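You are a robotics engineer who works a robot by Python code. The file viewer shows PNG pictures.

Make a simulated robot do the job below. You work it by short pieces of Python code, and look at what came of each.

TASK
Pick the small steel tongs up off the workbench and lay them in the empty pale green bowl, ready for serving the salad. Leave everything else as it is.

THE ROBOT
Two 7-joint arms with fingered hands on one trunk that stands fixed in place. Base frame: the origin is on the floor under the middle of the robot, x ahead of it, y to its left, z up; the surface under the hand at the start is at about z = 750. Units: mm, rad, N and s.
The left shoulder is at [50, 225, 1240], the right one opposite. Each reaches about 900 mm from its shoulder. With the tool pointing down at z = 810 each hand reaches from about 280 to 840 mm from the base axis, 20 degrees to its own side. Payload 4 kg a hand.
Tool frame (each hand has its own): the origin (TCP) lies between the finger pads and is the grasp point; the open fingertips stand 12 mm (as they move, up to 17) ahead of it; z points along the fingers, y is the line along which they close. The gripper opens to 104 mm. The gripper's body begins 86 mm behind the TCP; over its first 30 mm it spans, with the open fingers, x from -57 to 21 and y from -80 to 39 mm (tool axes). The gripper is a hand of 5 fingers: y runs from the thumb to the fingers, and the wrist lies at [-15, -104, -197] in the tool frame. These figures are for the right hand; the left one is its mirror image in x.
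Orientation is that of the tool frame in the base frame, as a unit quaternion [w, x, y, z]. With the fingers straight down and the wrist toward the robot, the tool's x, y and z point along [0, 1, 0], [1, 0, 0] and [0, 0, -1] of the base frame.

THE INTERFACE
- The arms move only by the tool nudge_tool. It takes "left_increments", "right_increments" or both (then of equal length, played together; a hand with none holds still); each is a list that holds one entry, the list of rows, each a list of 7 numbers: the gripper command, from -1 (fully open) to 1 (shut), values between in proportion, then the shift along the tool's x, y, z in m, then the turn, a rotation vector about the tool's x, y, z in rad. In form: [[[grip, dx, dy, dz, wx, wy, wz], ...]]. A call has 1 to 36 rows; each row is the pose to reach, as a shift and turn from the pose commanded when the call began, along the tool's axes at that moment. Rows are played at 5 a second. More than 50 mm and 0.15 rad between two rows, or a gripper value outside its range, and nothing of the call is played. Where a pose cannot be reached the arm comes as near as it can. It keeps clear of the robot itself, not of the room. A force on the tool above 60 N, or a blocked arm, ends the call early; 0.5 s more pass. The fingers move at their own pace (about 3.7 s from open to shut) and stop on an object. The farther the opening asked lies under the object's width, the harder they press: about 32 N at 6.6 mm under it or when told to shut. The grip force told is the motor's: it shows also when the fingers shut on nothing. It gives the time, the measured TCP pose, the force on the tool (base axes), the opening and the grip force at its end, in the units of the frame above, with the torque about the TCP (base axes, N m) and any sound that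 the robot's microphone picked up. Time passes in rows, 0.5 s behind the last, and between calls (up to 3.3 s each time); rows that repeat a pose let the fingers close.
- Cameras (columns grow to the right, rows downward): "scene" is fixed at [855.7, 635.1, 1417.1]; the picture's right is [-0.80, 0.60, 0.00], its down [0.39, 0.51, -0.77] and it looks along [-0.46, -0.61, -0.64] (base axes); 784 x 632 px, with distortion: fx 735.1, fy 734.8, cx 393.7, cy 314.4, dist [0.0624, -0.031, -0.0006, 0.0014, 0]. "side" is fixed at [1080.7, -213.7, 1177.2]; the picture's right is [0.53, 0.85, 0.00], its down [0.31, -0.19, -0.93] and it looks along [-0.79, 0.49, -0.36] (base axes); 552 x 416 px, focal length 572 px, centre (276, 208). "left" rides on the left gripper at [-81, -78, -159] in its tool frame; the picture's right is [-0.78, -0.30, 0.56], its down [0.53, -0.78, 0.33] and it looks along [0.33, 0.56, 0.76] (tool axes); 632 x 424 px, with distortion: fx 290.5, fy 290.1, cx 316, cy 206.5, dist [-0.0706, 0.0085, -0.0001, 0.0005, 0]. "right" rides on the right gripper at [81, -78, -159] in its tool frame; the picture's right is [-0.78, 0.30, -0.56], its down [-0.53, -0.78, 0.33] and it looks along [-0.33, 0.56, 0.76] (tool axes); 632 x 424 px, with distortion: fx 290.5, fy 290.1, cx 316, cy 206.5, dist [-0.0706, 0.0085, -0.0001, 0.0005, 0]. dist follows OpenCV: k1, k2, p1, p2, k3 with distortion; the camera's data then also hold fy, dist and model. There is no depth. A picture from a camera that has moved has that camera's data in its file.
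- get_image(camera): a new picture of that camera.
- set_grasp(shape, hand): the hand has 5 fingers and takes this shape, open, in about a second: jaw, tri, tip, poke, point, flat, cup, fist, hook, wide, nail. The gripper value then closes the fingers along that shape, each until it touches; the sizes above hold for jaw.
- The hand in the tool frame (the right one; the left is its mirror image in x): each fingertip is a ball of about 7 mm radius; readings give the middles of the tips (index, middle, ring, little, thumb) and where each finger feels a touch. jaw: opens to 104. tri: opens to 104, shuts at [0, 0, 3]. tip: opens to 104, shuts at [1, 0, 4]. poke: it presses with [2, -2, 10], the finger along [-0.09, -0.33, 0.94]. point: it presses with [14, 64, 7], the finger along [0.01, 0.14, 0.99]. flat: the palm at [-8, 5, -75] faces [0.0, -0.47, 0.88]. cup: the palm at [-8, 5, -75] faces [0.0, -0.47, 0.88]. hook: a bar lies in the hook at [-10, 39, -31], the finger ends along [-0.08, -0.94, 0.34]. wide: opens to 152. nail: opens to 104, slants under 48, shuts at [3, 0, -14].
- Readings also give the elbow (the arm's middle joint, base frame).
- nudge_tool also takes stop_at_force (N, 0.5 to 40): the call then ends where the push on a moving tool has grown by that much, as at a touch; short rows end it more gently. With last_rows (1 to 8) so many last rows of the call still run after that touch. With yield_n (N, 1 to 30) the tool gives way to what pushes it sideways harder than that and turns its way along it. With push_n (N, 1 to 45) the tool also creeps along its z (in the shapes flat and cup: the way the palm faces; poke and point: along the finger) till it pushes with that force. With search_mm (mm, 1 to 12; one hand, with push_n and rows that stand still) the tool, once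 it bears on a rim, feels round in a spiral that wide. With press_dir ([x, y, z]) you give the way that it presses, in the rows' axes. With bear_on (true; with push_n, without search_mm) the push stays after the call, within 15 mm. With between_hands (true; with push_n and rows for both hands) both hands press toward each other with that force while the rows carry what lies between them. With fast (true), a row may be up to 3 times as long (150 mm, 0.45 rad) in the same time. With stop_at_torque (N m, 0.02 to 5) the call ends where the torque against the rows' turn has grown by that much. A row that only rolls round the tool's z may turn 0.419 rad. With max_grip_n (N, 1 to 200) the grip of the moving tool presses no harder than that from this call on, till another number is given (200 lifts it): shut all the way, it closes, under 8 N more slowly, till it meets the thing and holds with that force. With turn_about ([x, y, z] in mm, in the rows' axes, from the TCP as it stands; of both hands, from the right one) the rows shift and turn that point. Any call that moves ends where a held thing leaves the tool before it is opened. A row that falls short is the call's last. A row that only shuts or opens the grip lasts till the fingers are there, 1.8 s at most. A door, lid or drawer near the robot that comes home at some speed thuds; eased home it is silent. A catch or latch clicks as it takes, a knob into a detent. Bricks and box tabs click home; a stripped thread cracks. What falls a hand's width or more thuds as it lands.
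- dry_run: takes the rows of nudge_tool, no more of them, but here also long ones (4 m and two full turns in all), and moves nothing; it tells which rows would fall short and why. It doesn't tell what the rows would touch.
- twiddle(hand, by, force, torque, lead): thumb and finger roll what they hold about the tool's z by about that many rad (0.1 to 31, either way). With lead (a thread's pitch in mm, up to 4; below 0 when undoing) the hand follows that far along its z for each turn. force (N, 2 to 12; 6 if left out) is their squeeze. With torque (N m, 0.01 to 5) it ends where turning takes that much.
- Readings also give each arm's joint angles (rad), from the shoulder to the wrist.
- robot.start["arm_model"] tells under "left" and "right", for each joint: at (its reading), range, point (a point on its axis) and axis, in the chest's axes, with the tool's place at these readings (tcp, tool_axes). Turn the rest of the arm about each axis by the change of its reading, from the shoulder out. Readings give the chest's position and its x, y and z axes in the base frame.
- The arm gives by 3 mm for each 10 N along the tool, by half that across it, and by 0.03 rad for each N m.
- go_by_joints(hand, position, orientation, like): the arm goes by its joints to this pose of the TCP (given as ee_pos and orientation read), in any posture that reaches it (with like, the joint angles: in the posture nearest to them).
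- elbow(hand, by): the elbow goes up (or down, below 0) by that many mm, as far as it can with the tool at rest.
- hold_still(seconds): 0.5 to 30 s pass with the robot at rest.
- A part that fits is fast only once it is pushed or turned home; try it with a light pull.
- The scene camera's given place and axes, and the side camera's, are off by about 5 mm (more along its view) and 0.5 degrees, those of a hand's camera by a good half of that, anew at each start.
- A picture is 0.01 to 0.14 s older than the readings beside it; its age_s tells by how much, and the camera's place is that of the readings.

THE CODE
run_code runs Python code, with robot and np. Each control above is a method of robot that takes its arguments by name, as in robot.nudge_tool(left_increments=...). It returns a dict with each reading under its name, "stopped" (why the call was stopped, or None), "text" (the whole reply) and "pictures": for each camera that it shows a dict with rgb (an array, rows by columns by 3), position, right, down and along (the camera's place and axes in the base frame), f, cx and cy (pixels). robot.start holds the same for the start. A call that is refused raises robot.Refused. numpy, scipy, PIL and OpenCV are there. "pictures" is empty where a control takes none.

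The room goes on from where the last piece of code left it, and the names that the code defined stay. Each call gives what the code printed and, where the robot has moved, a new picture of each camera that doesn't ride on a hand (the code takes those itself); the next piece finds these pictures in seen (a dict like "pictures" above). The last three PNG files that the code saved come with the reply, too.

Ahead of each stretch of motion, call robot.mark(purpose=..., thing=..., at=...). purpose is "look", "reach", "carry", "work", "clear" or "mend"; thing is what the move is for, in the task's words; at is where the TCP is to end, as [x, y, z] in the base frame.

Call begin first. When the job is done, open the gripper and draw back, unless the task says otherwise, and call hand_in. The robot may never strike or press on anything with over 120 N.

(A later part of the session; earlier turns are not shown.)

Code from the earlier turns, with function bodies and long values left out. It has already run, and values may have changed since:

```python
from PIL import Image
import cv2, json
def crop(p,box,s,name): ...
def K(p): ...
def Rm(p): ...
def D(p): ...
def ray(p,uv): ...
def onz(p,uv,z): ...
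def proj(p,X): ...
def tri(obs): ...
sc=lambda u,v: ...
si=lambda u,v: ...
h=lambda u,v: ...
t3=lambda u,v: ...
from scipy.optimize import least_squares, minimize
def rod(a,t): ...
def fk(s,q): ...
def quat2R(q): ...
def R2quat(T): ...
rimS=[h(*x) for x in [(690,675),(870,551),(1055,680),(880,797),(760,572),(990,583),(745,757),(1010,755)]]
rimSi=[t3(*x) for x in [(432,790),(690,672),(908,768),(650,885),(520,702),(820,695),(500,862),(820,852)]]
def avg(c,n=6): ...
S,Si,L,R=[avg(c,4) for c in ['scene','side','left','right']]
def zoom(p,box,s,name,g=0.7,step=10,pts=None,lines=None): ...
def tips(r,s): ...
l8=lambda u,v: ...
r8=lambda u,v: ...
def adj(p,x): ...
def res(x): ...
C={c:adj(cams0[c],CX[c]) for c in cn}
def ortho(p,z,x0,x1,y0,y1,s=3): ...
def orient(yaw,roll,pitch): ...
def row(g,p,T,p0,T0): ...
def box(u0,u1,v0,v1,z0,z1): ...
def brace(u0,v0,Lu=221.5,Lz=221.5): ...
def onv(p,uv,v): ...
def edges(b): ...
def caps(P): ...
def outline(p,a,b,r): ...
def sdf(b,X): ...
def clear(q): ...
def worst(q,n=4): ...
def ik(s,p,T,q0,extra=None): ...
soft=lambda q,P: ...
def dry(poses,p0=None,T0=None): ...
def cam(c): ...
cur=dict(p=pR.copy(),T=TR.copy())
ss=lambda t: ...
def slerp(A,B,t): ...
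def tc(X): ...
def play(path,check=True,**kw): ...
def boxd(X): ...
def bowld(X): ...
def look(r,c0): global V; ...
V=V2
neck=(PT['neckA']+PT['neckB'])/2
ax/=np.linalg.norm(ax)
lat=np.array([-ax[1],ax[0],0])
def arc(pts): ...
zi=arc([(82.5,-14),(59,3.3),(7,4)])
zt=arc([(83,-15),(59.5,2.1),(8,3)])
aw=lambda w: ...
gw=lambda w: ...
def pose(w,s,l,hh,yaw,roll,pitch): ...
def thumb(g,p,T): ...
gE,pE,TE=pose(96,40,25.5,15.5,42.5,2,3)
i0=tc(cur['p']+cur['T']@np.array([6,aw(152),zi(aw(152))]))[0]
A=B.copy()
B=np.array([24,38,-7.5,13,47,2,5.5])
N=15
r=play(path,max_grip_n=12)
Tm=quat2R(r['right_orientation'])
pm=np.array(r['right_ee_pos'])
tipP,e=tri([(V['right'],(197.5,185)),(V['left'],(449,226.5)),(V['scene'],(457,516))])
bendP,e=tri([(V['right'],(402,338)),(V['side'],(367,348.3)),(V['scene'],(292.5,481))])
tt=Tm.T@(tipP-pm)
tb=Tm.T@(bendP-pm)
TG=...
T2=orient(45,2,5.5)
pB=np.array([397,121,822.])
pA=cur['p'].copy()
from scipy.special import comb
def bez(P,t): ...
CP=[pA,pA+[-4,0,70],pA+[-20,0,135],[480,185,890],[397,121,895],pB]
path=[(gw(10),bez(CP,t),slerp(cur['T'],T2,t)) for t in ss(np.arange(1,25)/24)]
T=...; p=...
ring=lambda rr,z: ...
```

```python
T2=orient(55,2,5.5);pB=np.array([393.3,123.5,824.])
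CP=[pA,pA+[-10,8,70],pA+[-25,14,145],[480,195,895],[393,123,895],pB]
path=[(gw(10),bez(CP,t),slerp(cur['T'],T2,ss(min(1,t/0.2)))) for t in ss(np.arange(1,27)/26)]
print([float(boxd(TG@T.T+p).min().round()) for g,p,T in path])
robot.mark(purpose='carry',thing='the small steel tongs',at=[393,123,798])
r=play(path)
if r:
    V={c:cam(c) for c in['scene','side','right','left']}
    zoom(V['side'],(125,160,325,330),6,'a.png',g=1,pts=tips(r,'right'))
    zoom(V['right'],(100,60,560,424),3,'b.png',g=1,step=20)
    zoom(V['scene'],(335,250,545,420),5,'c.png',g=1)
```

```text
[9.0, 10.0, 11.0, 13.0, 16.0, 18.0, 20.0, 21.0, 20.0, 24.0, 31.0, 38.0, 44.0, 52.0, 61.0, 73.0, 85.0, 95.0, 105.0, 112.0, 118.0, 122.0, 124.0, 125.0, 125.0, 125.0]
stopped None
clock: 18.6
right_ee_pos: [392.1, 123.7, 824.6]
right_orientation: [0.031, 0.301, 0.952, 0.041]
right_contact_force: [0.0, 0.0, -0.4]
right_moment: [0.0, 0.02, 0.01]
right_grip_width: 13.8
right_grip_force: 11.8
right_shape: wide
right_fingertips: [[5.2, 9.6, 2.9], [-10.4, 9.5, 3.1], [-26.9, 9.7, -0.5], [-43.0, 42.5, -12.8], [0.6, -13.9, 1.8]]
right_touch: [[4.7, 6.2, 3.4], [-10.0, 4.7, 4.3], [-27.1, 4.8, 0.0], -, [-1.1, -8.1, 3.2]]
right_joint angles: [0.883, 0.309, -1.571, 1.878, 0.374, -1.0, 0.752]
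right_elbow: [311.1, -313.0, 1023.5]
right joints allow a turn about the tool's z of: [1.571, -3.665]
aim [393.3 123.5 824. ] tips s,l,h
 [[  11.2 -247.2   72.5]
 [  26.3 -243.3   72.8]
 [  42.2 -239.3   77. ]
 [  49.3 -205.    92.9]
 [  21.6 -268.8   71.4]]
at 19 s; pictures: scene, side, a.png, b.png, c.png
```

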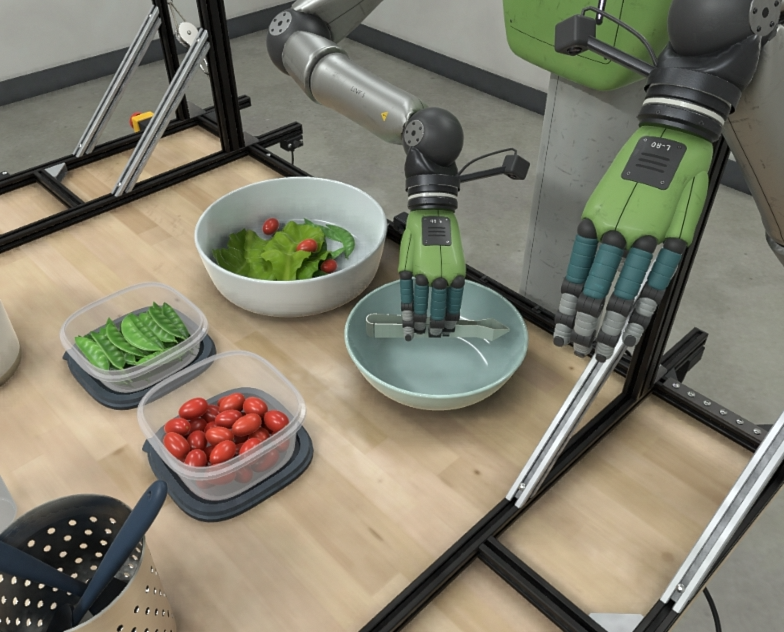

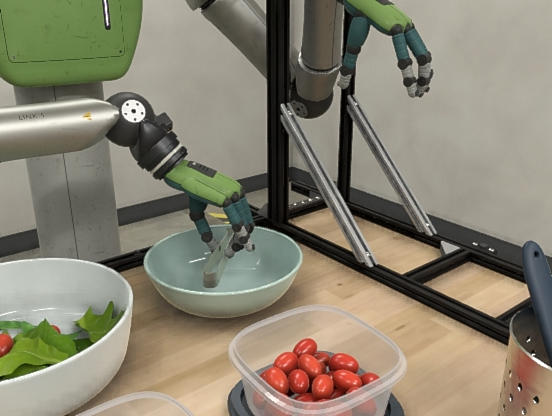

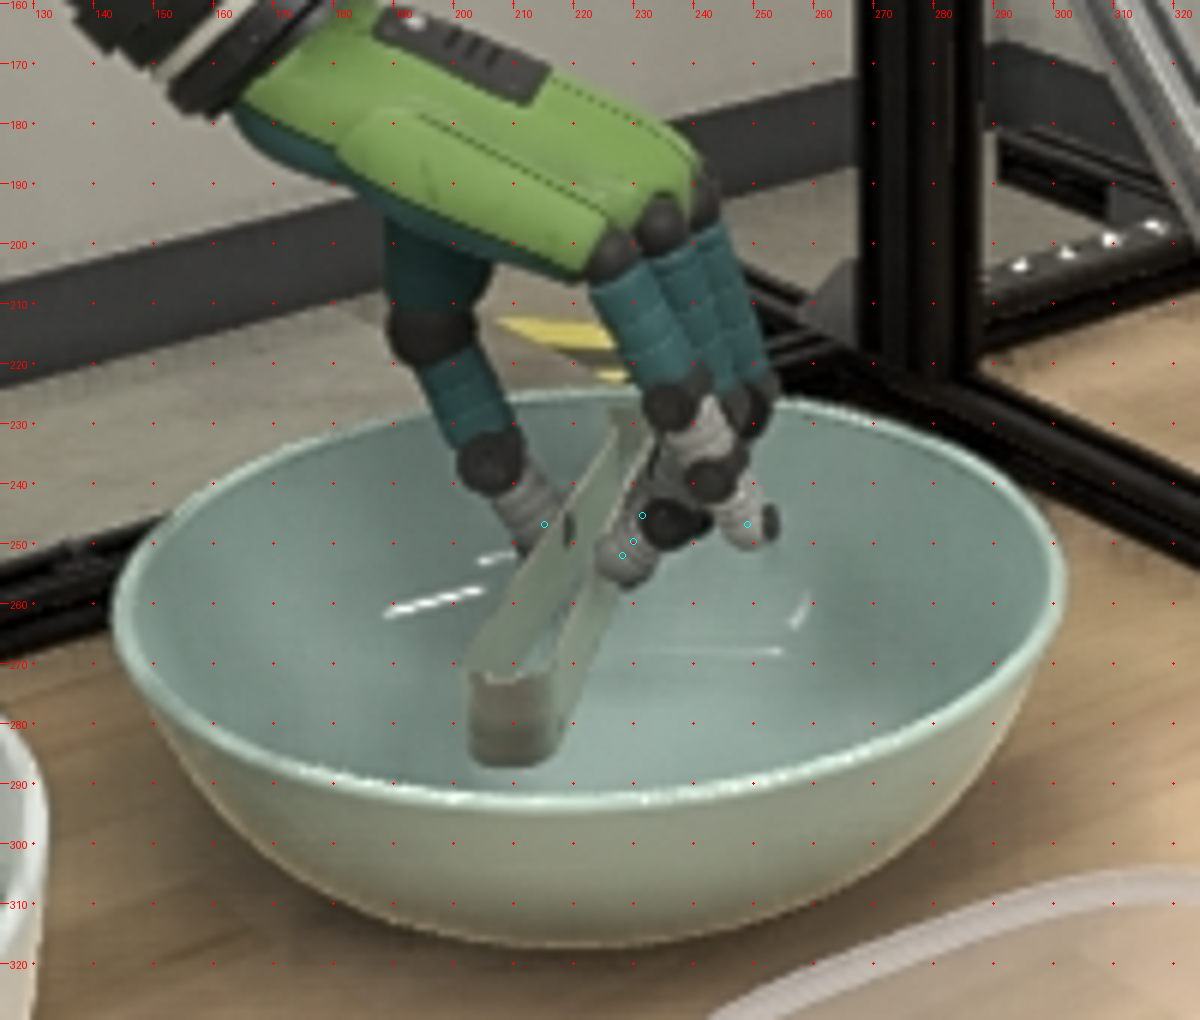

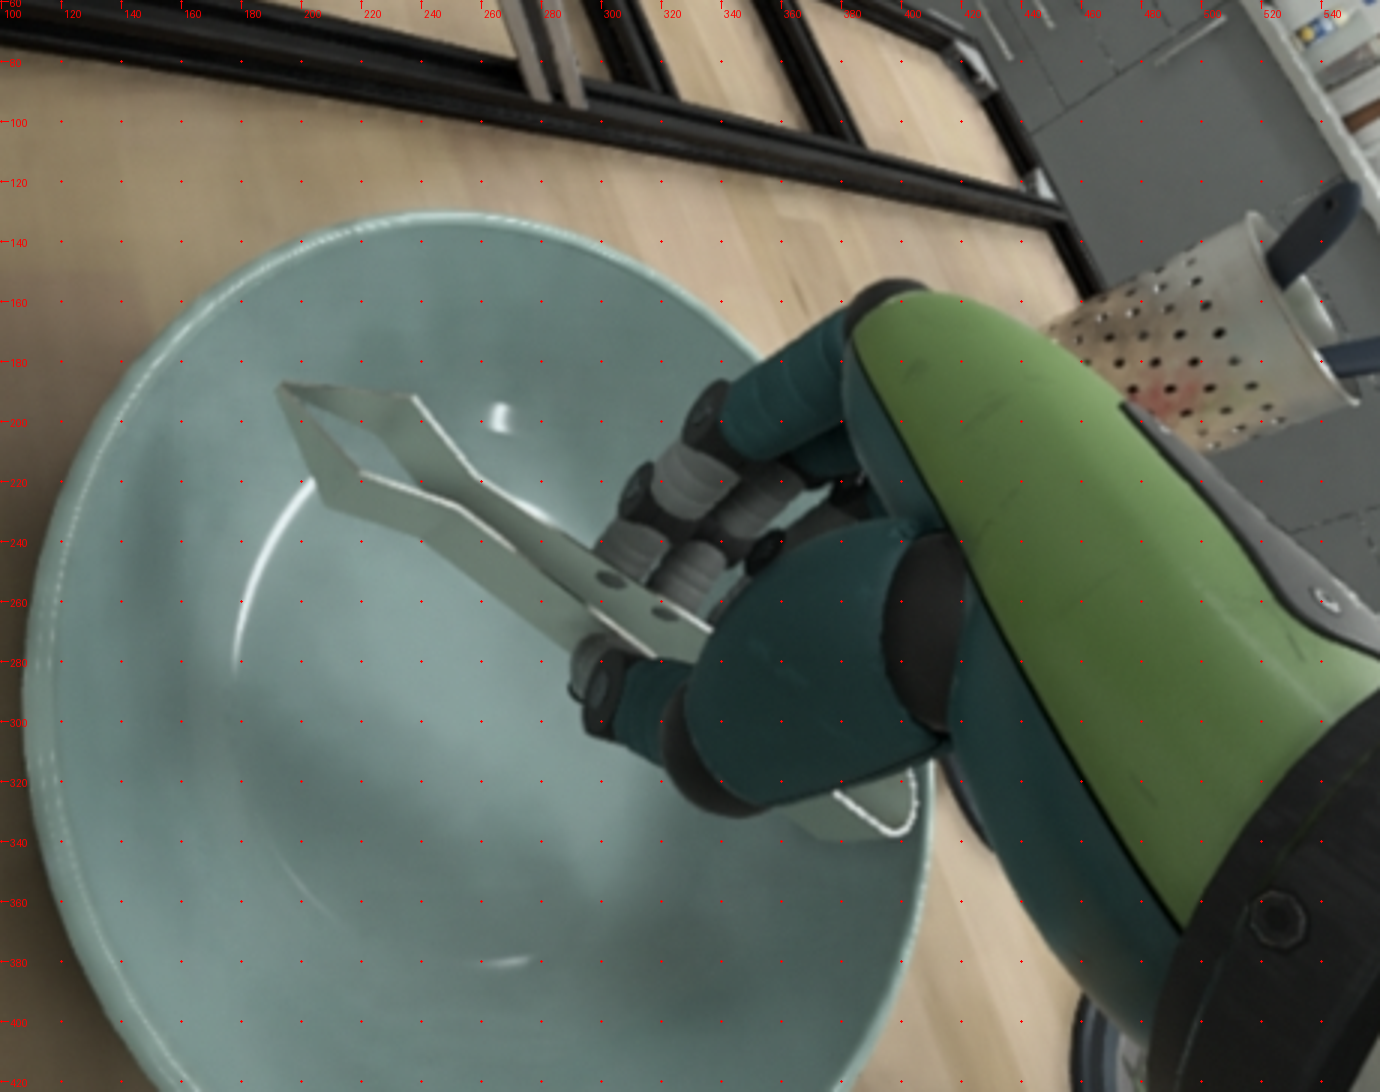

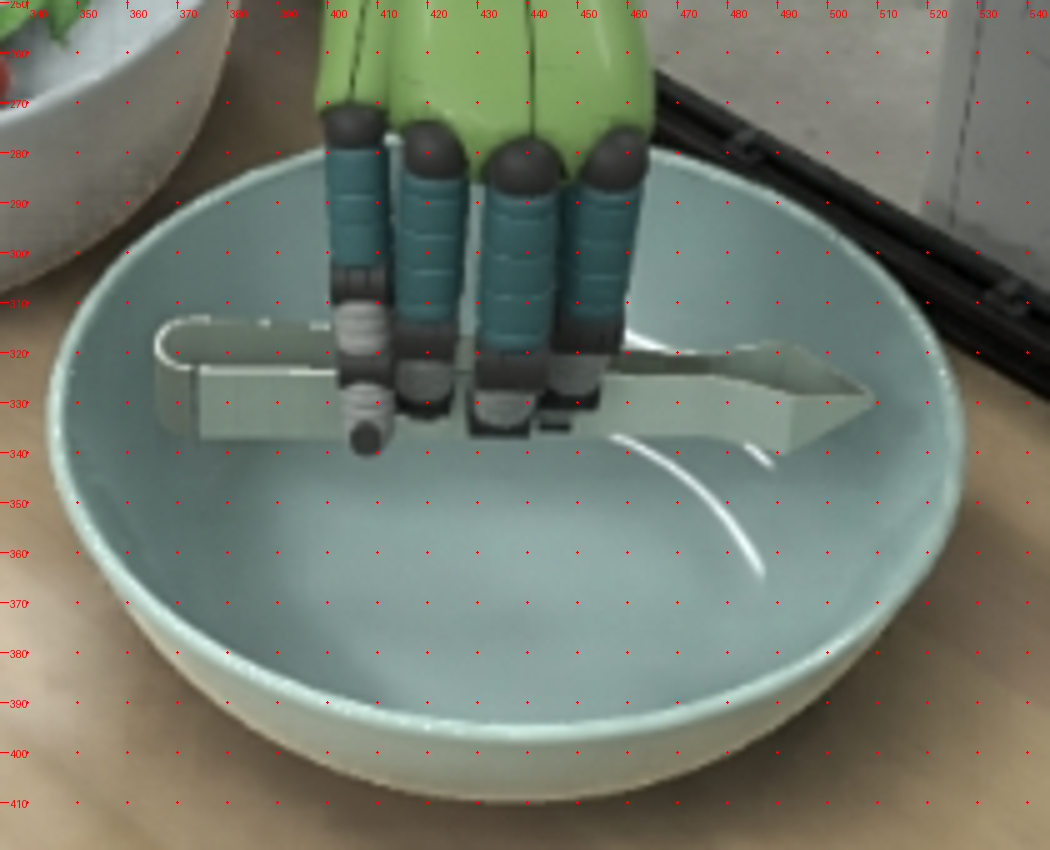

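```python
dz=np.cumsum([3,5,5,4,3,3]+[2]*11)
r=play([(gw(10),pB-[0,0,d],T2) for d in dz],stop_at_force=1.5)
def lookb():
    global V
    V={c:cam(c) for c in['scene','side','right']}
    zoom(V['side'],(125,160,325,330),6,'a.png',g=1)
    zoom(V['right'],(60,60,520,424),3,'b.png',g=1,step=20)
    zoom(V['scene'],(335,250,545,420),5,'c.png',g=1)
if r: lookb()
```

```text
stopped stopped in row 16 (right hand): the force on the tool changed by as much as was asked; the commanded pose now lies on the row's line, as far along as the tool got
clock: 22.3
right_ee_pos: [392.8, 123.3, 785.5]
right_orientation: [0.031, 0.301, 0.952, 0.041]
right_contact_force: [-0.3, -0.9, 0.2]
right_moment: [0.03, -0.06, -0.01]
right_grip_width: 13.9
right_grip_force: 12.4
right_shape: wide
right_fingertips: [[6.9, 9.9, 3.0], [-10.8, 10.2, 2.3], [-26.9, 9.7, -0.5], [-43.0, 42.5, -12.8], [0.6, -13.9, 1.8]]
right_touch: [[6.9, 5.8, 2.7], [-9.7, 4.5, 1.8], [-27.1, 3.3, -0.9], -, [0.0, -9.2, 3.5]]
right_joint angles: [0.82, 0.298, -1.588, 1.789, 0.312, -0.92, 0.744]
right_elbow: [300.9, -308.4, 1005.4]
right joints allow a turn about the tool's z of: [1.396, -0.698]
stopped in row 16 (right hand): the force on the tool changed by as much as was asked; the commanded pose now lies on the row's line, as far along as the tool got
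aim [393.3 123.5 779. ] tips s,l,h
 [[  10.2 -247.1   33.2]
 [  27.3 -242.4   34.6]
 [  42.9 -239.1   37.9]
 [  50.  -204.7   53.8]
 [  22.4 -268.5   32.3]]
at 22 s; pictures: scene, side, a.png, b.png, c.png
```

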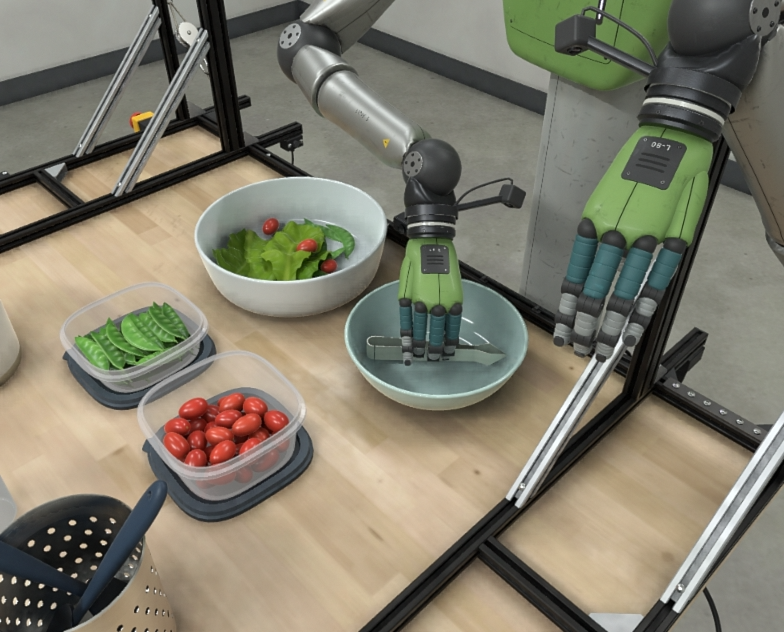

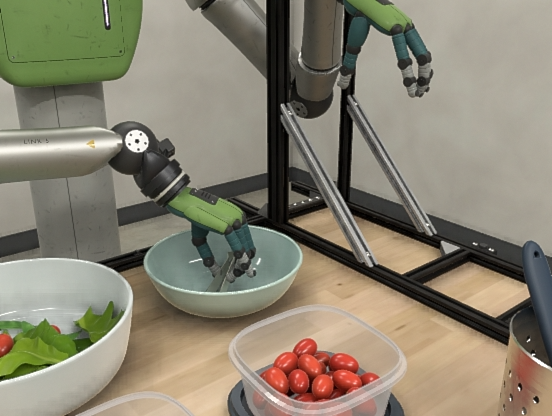

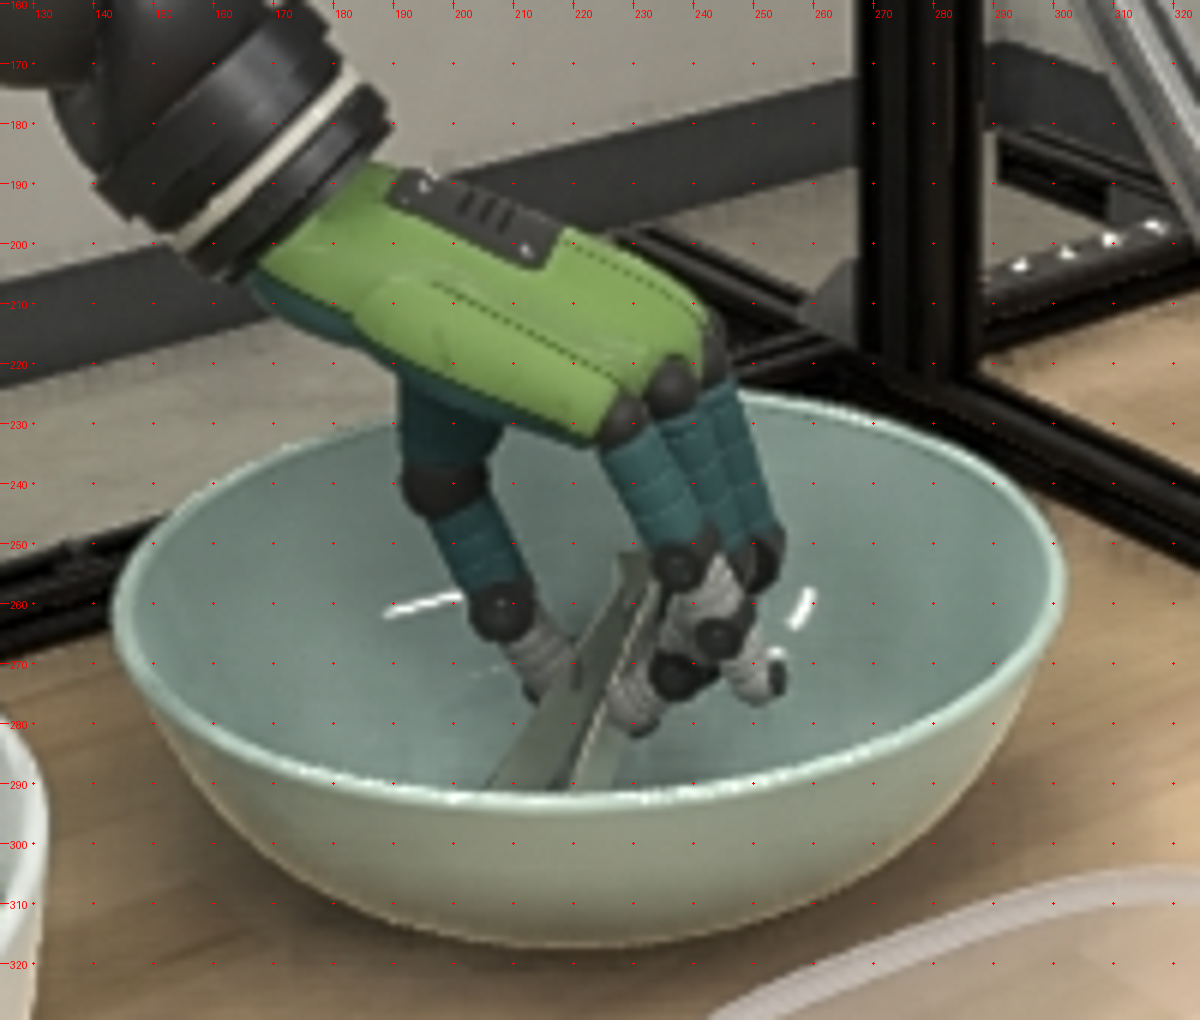

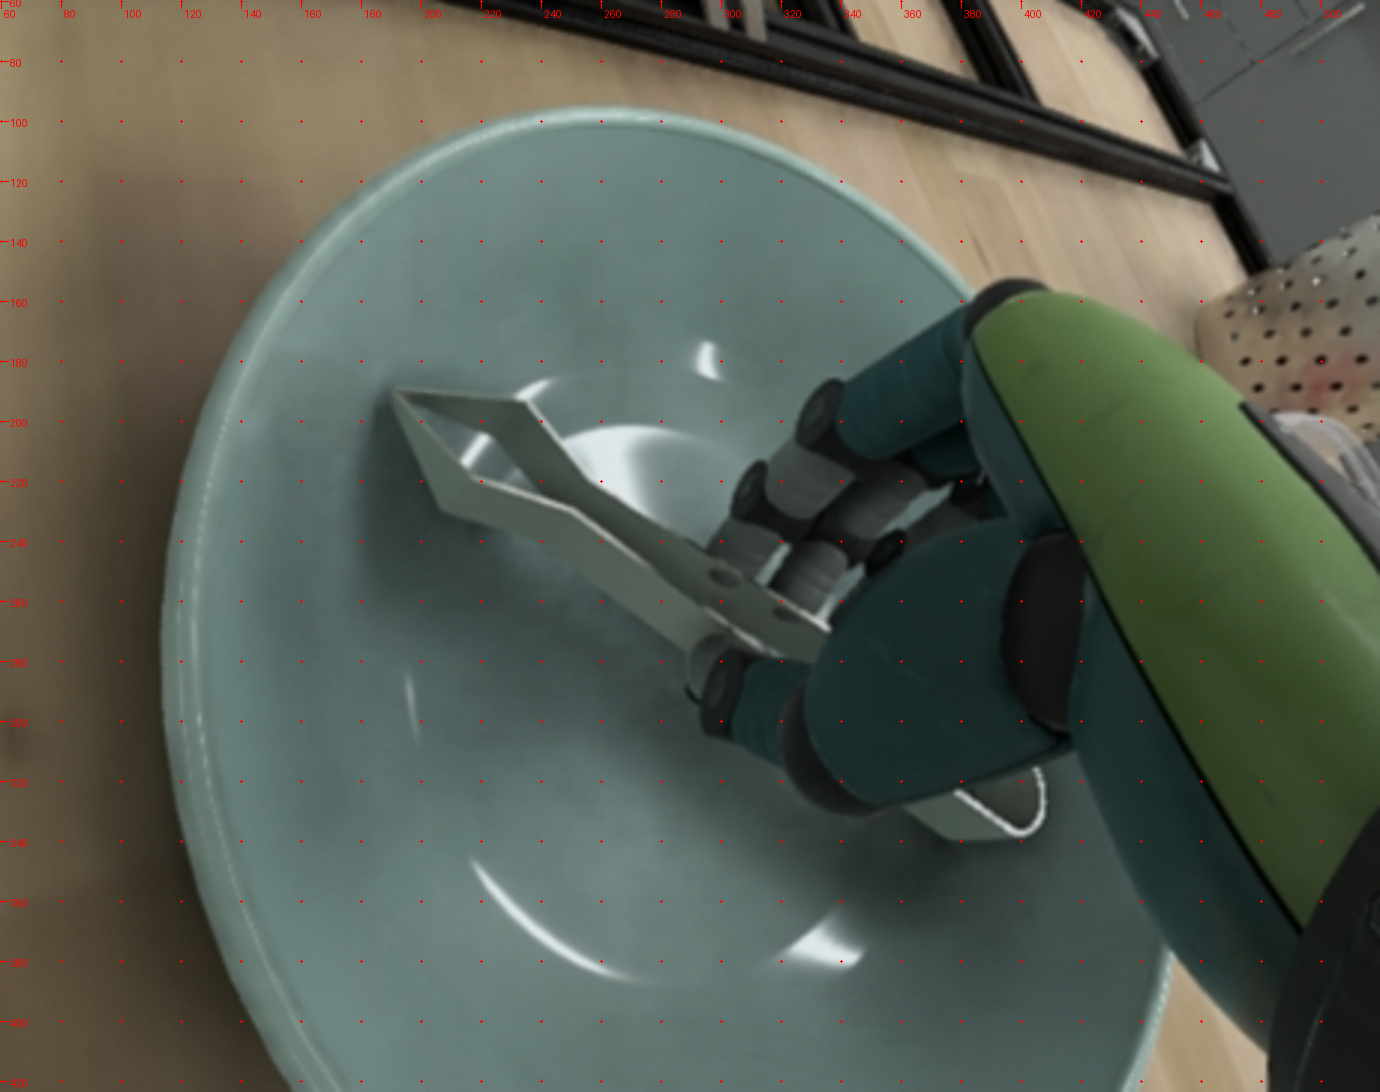

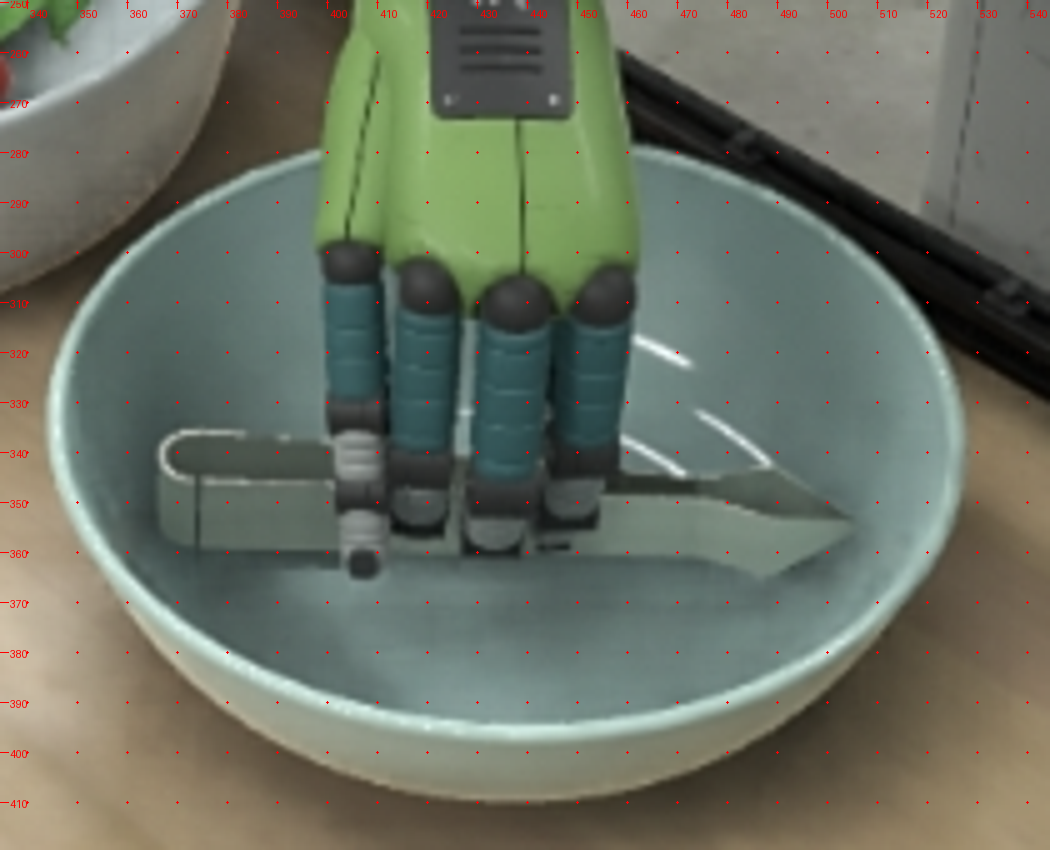

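```python
pA=cur['p'].copy();TA=cur['T'].copy();pE=np.array([440,40,985.])
robot.mark(purpose='clear',thing='the small steel tongs',at=[440,40,985])
path=[(gw(w),pA,TA) for w in(17,21,25,29,35,42,49,55,55)]
for t in ss(np.arange(1,17)/16):
    path.append((gw(55+np.clip((t-.15)/.75,0,1)*55),bez([pA,pA+[0,0,80],pA+[0,0,150],pE],t),TA))
r=play(path)
if r:
    lookb()
    d=np.abs(cv2.GaussianBlur(V['scene']['rgb'].astype(float)-S['rgb'],(3,3),0)).max(2)
    Image.fromarray(np.clip(d*4,0,255).astype('uint8')).save('b.png')
```

```text
stopped None
clock: 29.2
right_ee_pos: [440.4, 41.1, 982.7]
right_orientation: [0.031, 0.301, 0.952, 0.041]
right_contact_force: [0.4, 0.4, -0.7]
right_moment: [-0.01, 0.01, 0.01]
right_grip_width: 109.4
right_grip_force: 0.0
right_shape: wide
right_fingertips: [[5.7, 62.6, 1.0], [-11.4, 61.5, 2.2], [-29.0, 62.9, -1.3], [-44.1, 61.7, -21.3], [-0.3, -62.6, -0.7]]
right_joint angles: [1.148, 0.539, -1.346, 2.112, 0.834, -1.133, 0.59]
right_elbow: [334.7, -385.4, 1117.7]
right joints allow a turn about the tool's z of: [2.269, -3.491]
aim [440.  40. 985.] tips s,l,h
 [[  91.5 -212.9  237.6]
 [ 108.3 -209.5  236.9]
 [ 124.9 -204.1  241.1]
 [ 139.6 -203.5  261.4]
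 [ 129.2 -332.   227.3]]
at 29 s; pictures: scene, side, a.png, c.png, b.png
```

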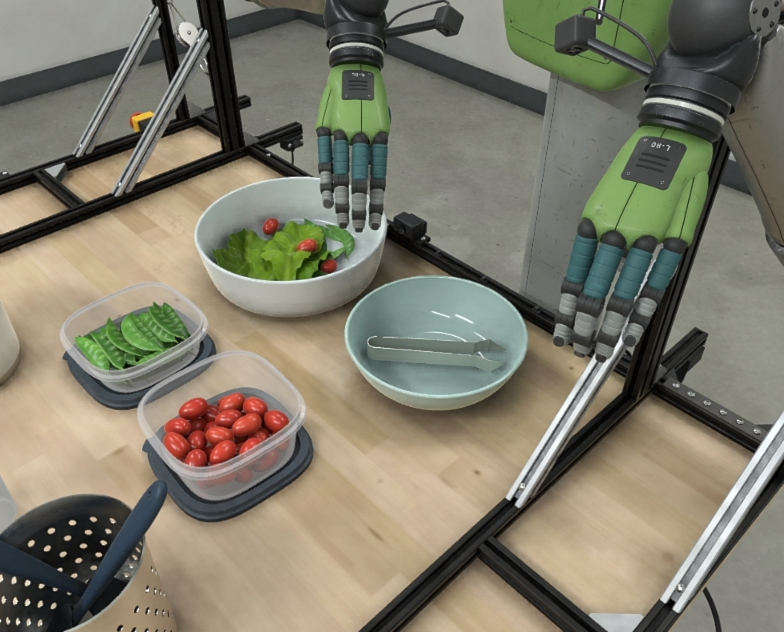

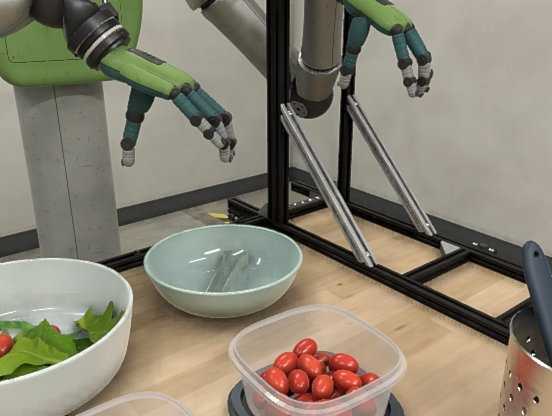

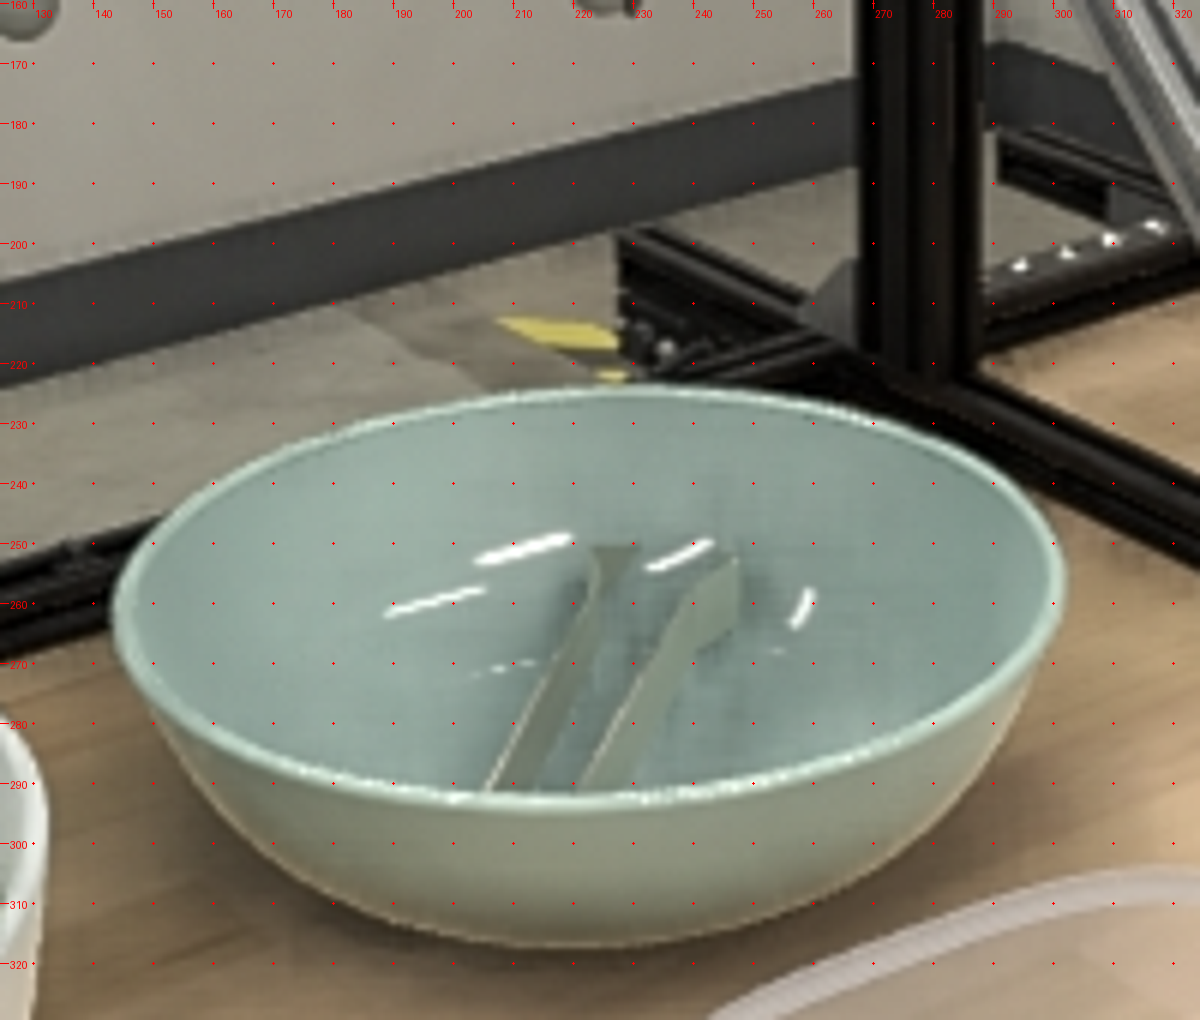

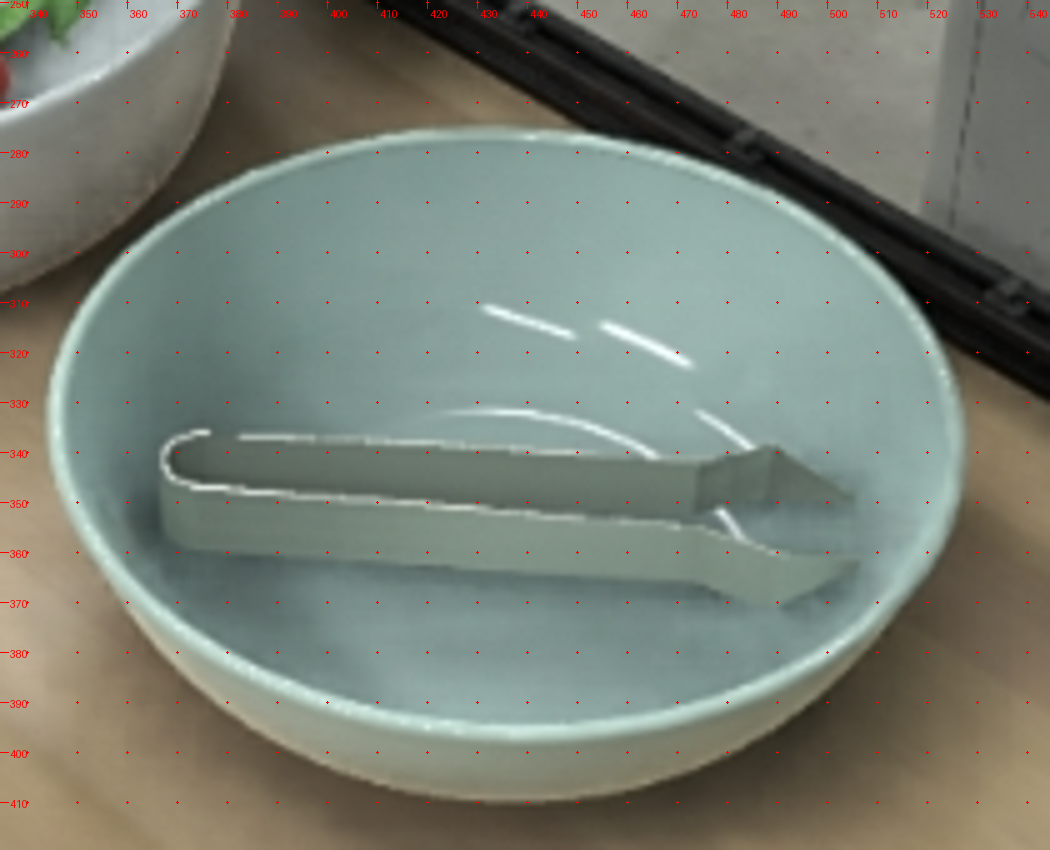

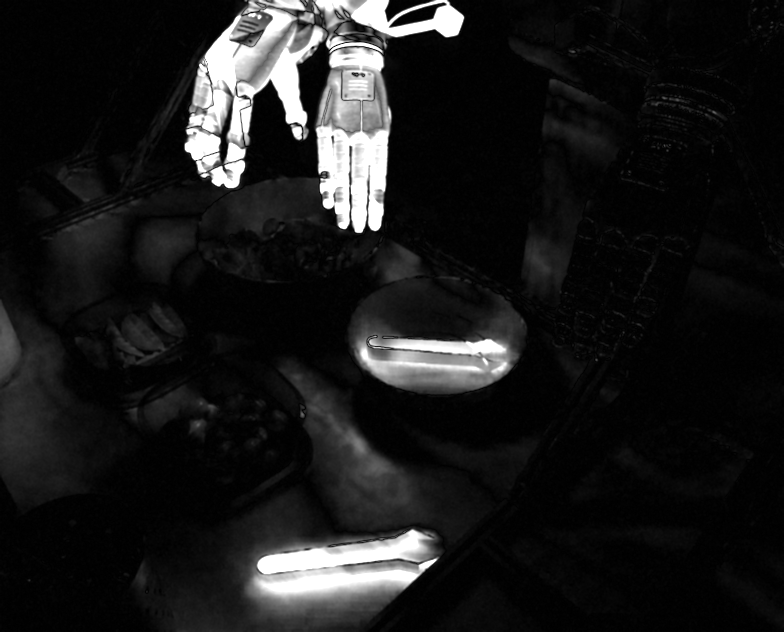

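Request:
hand_in()

```text
Handed in.
```

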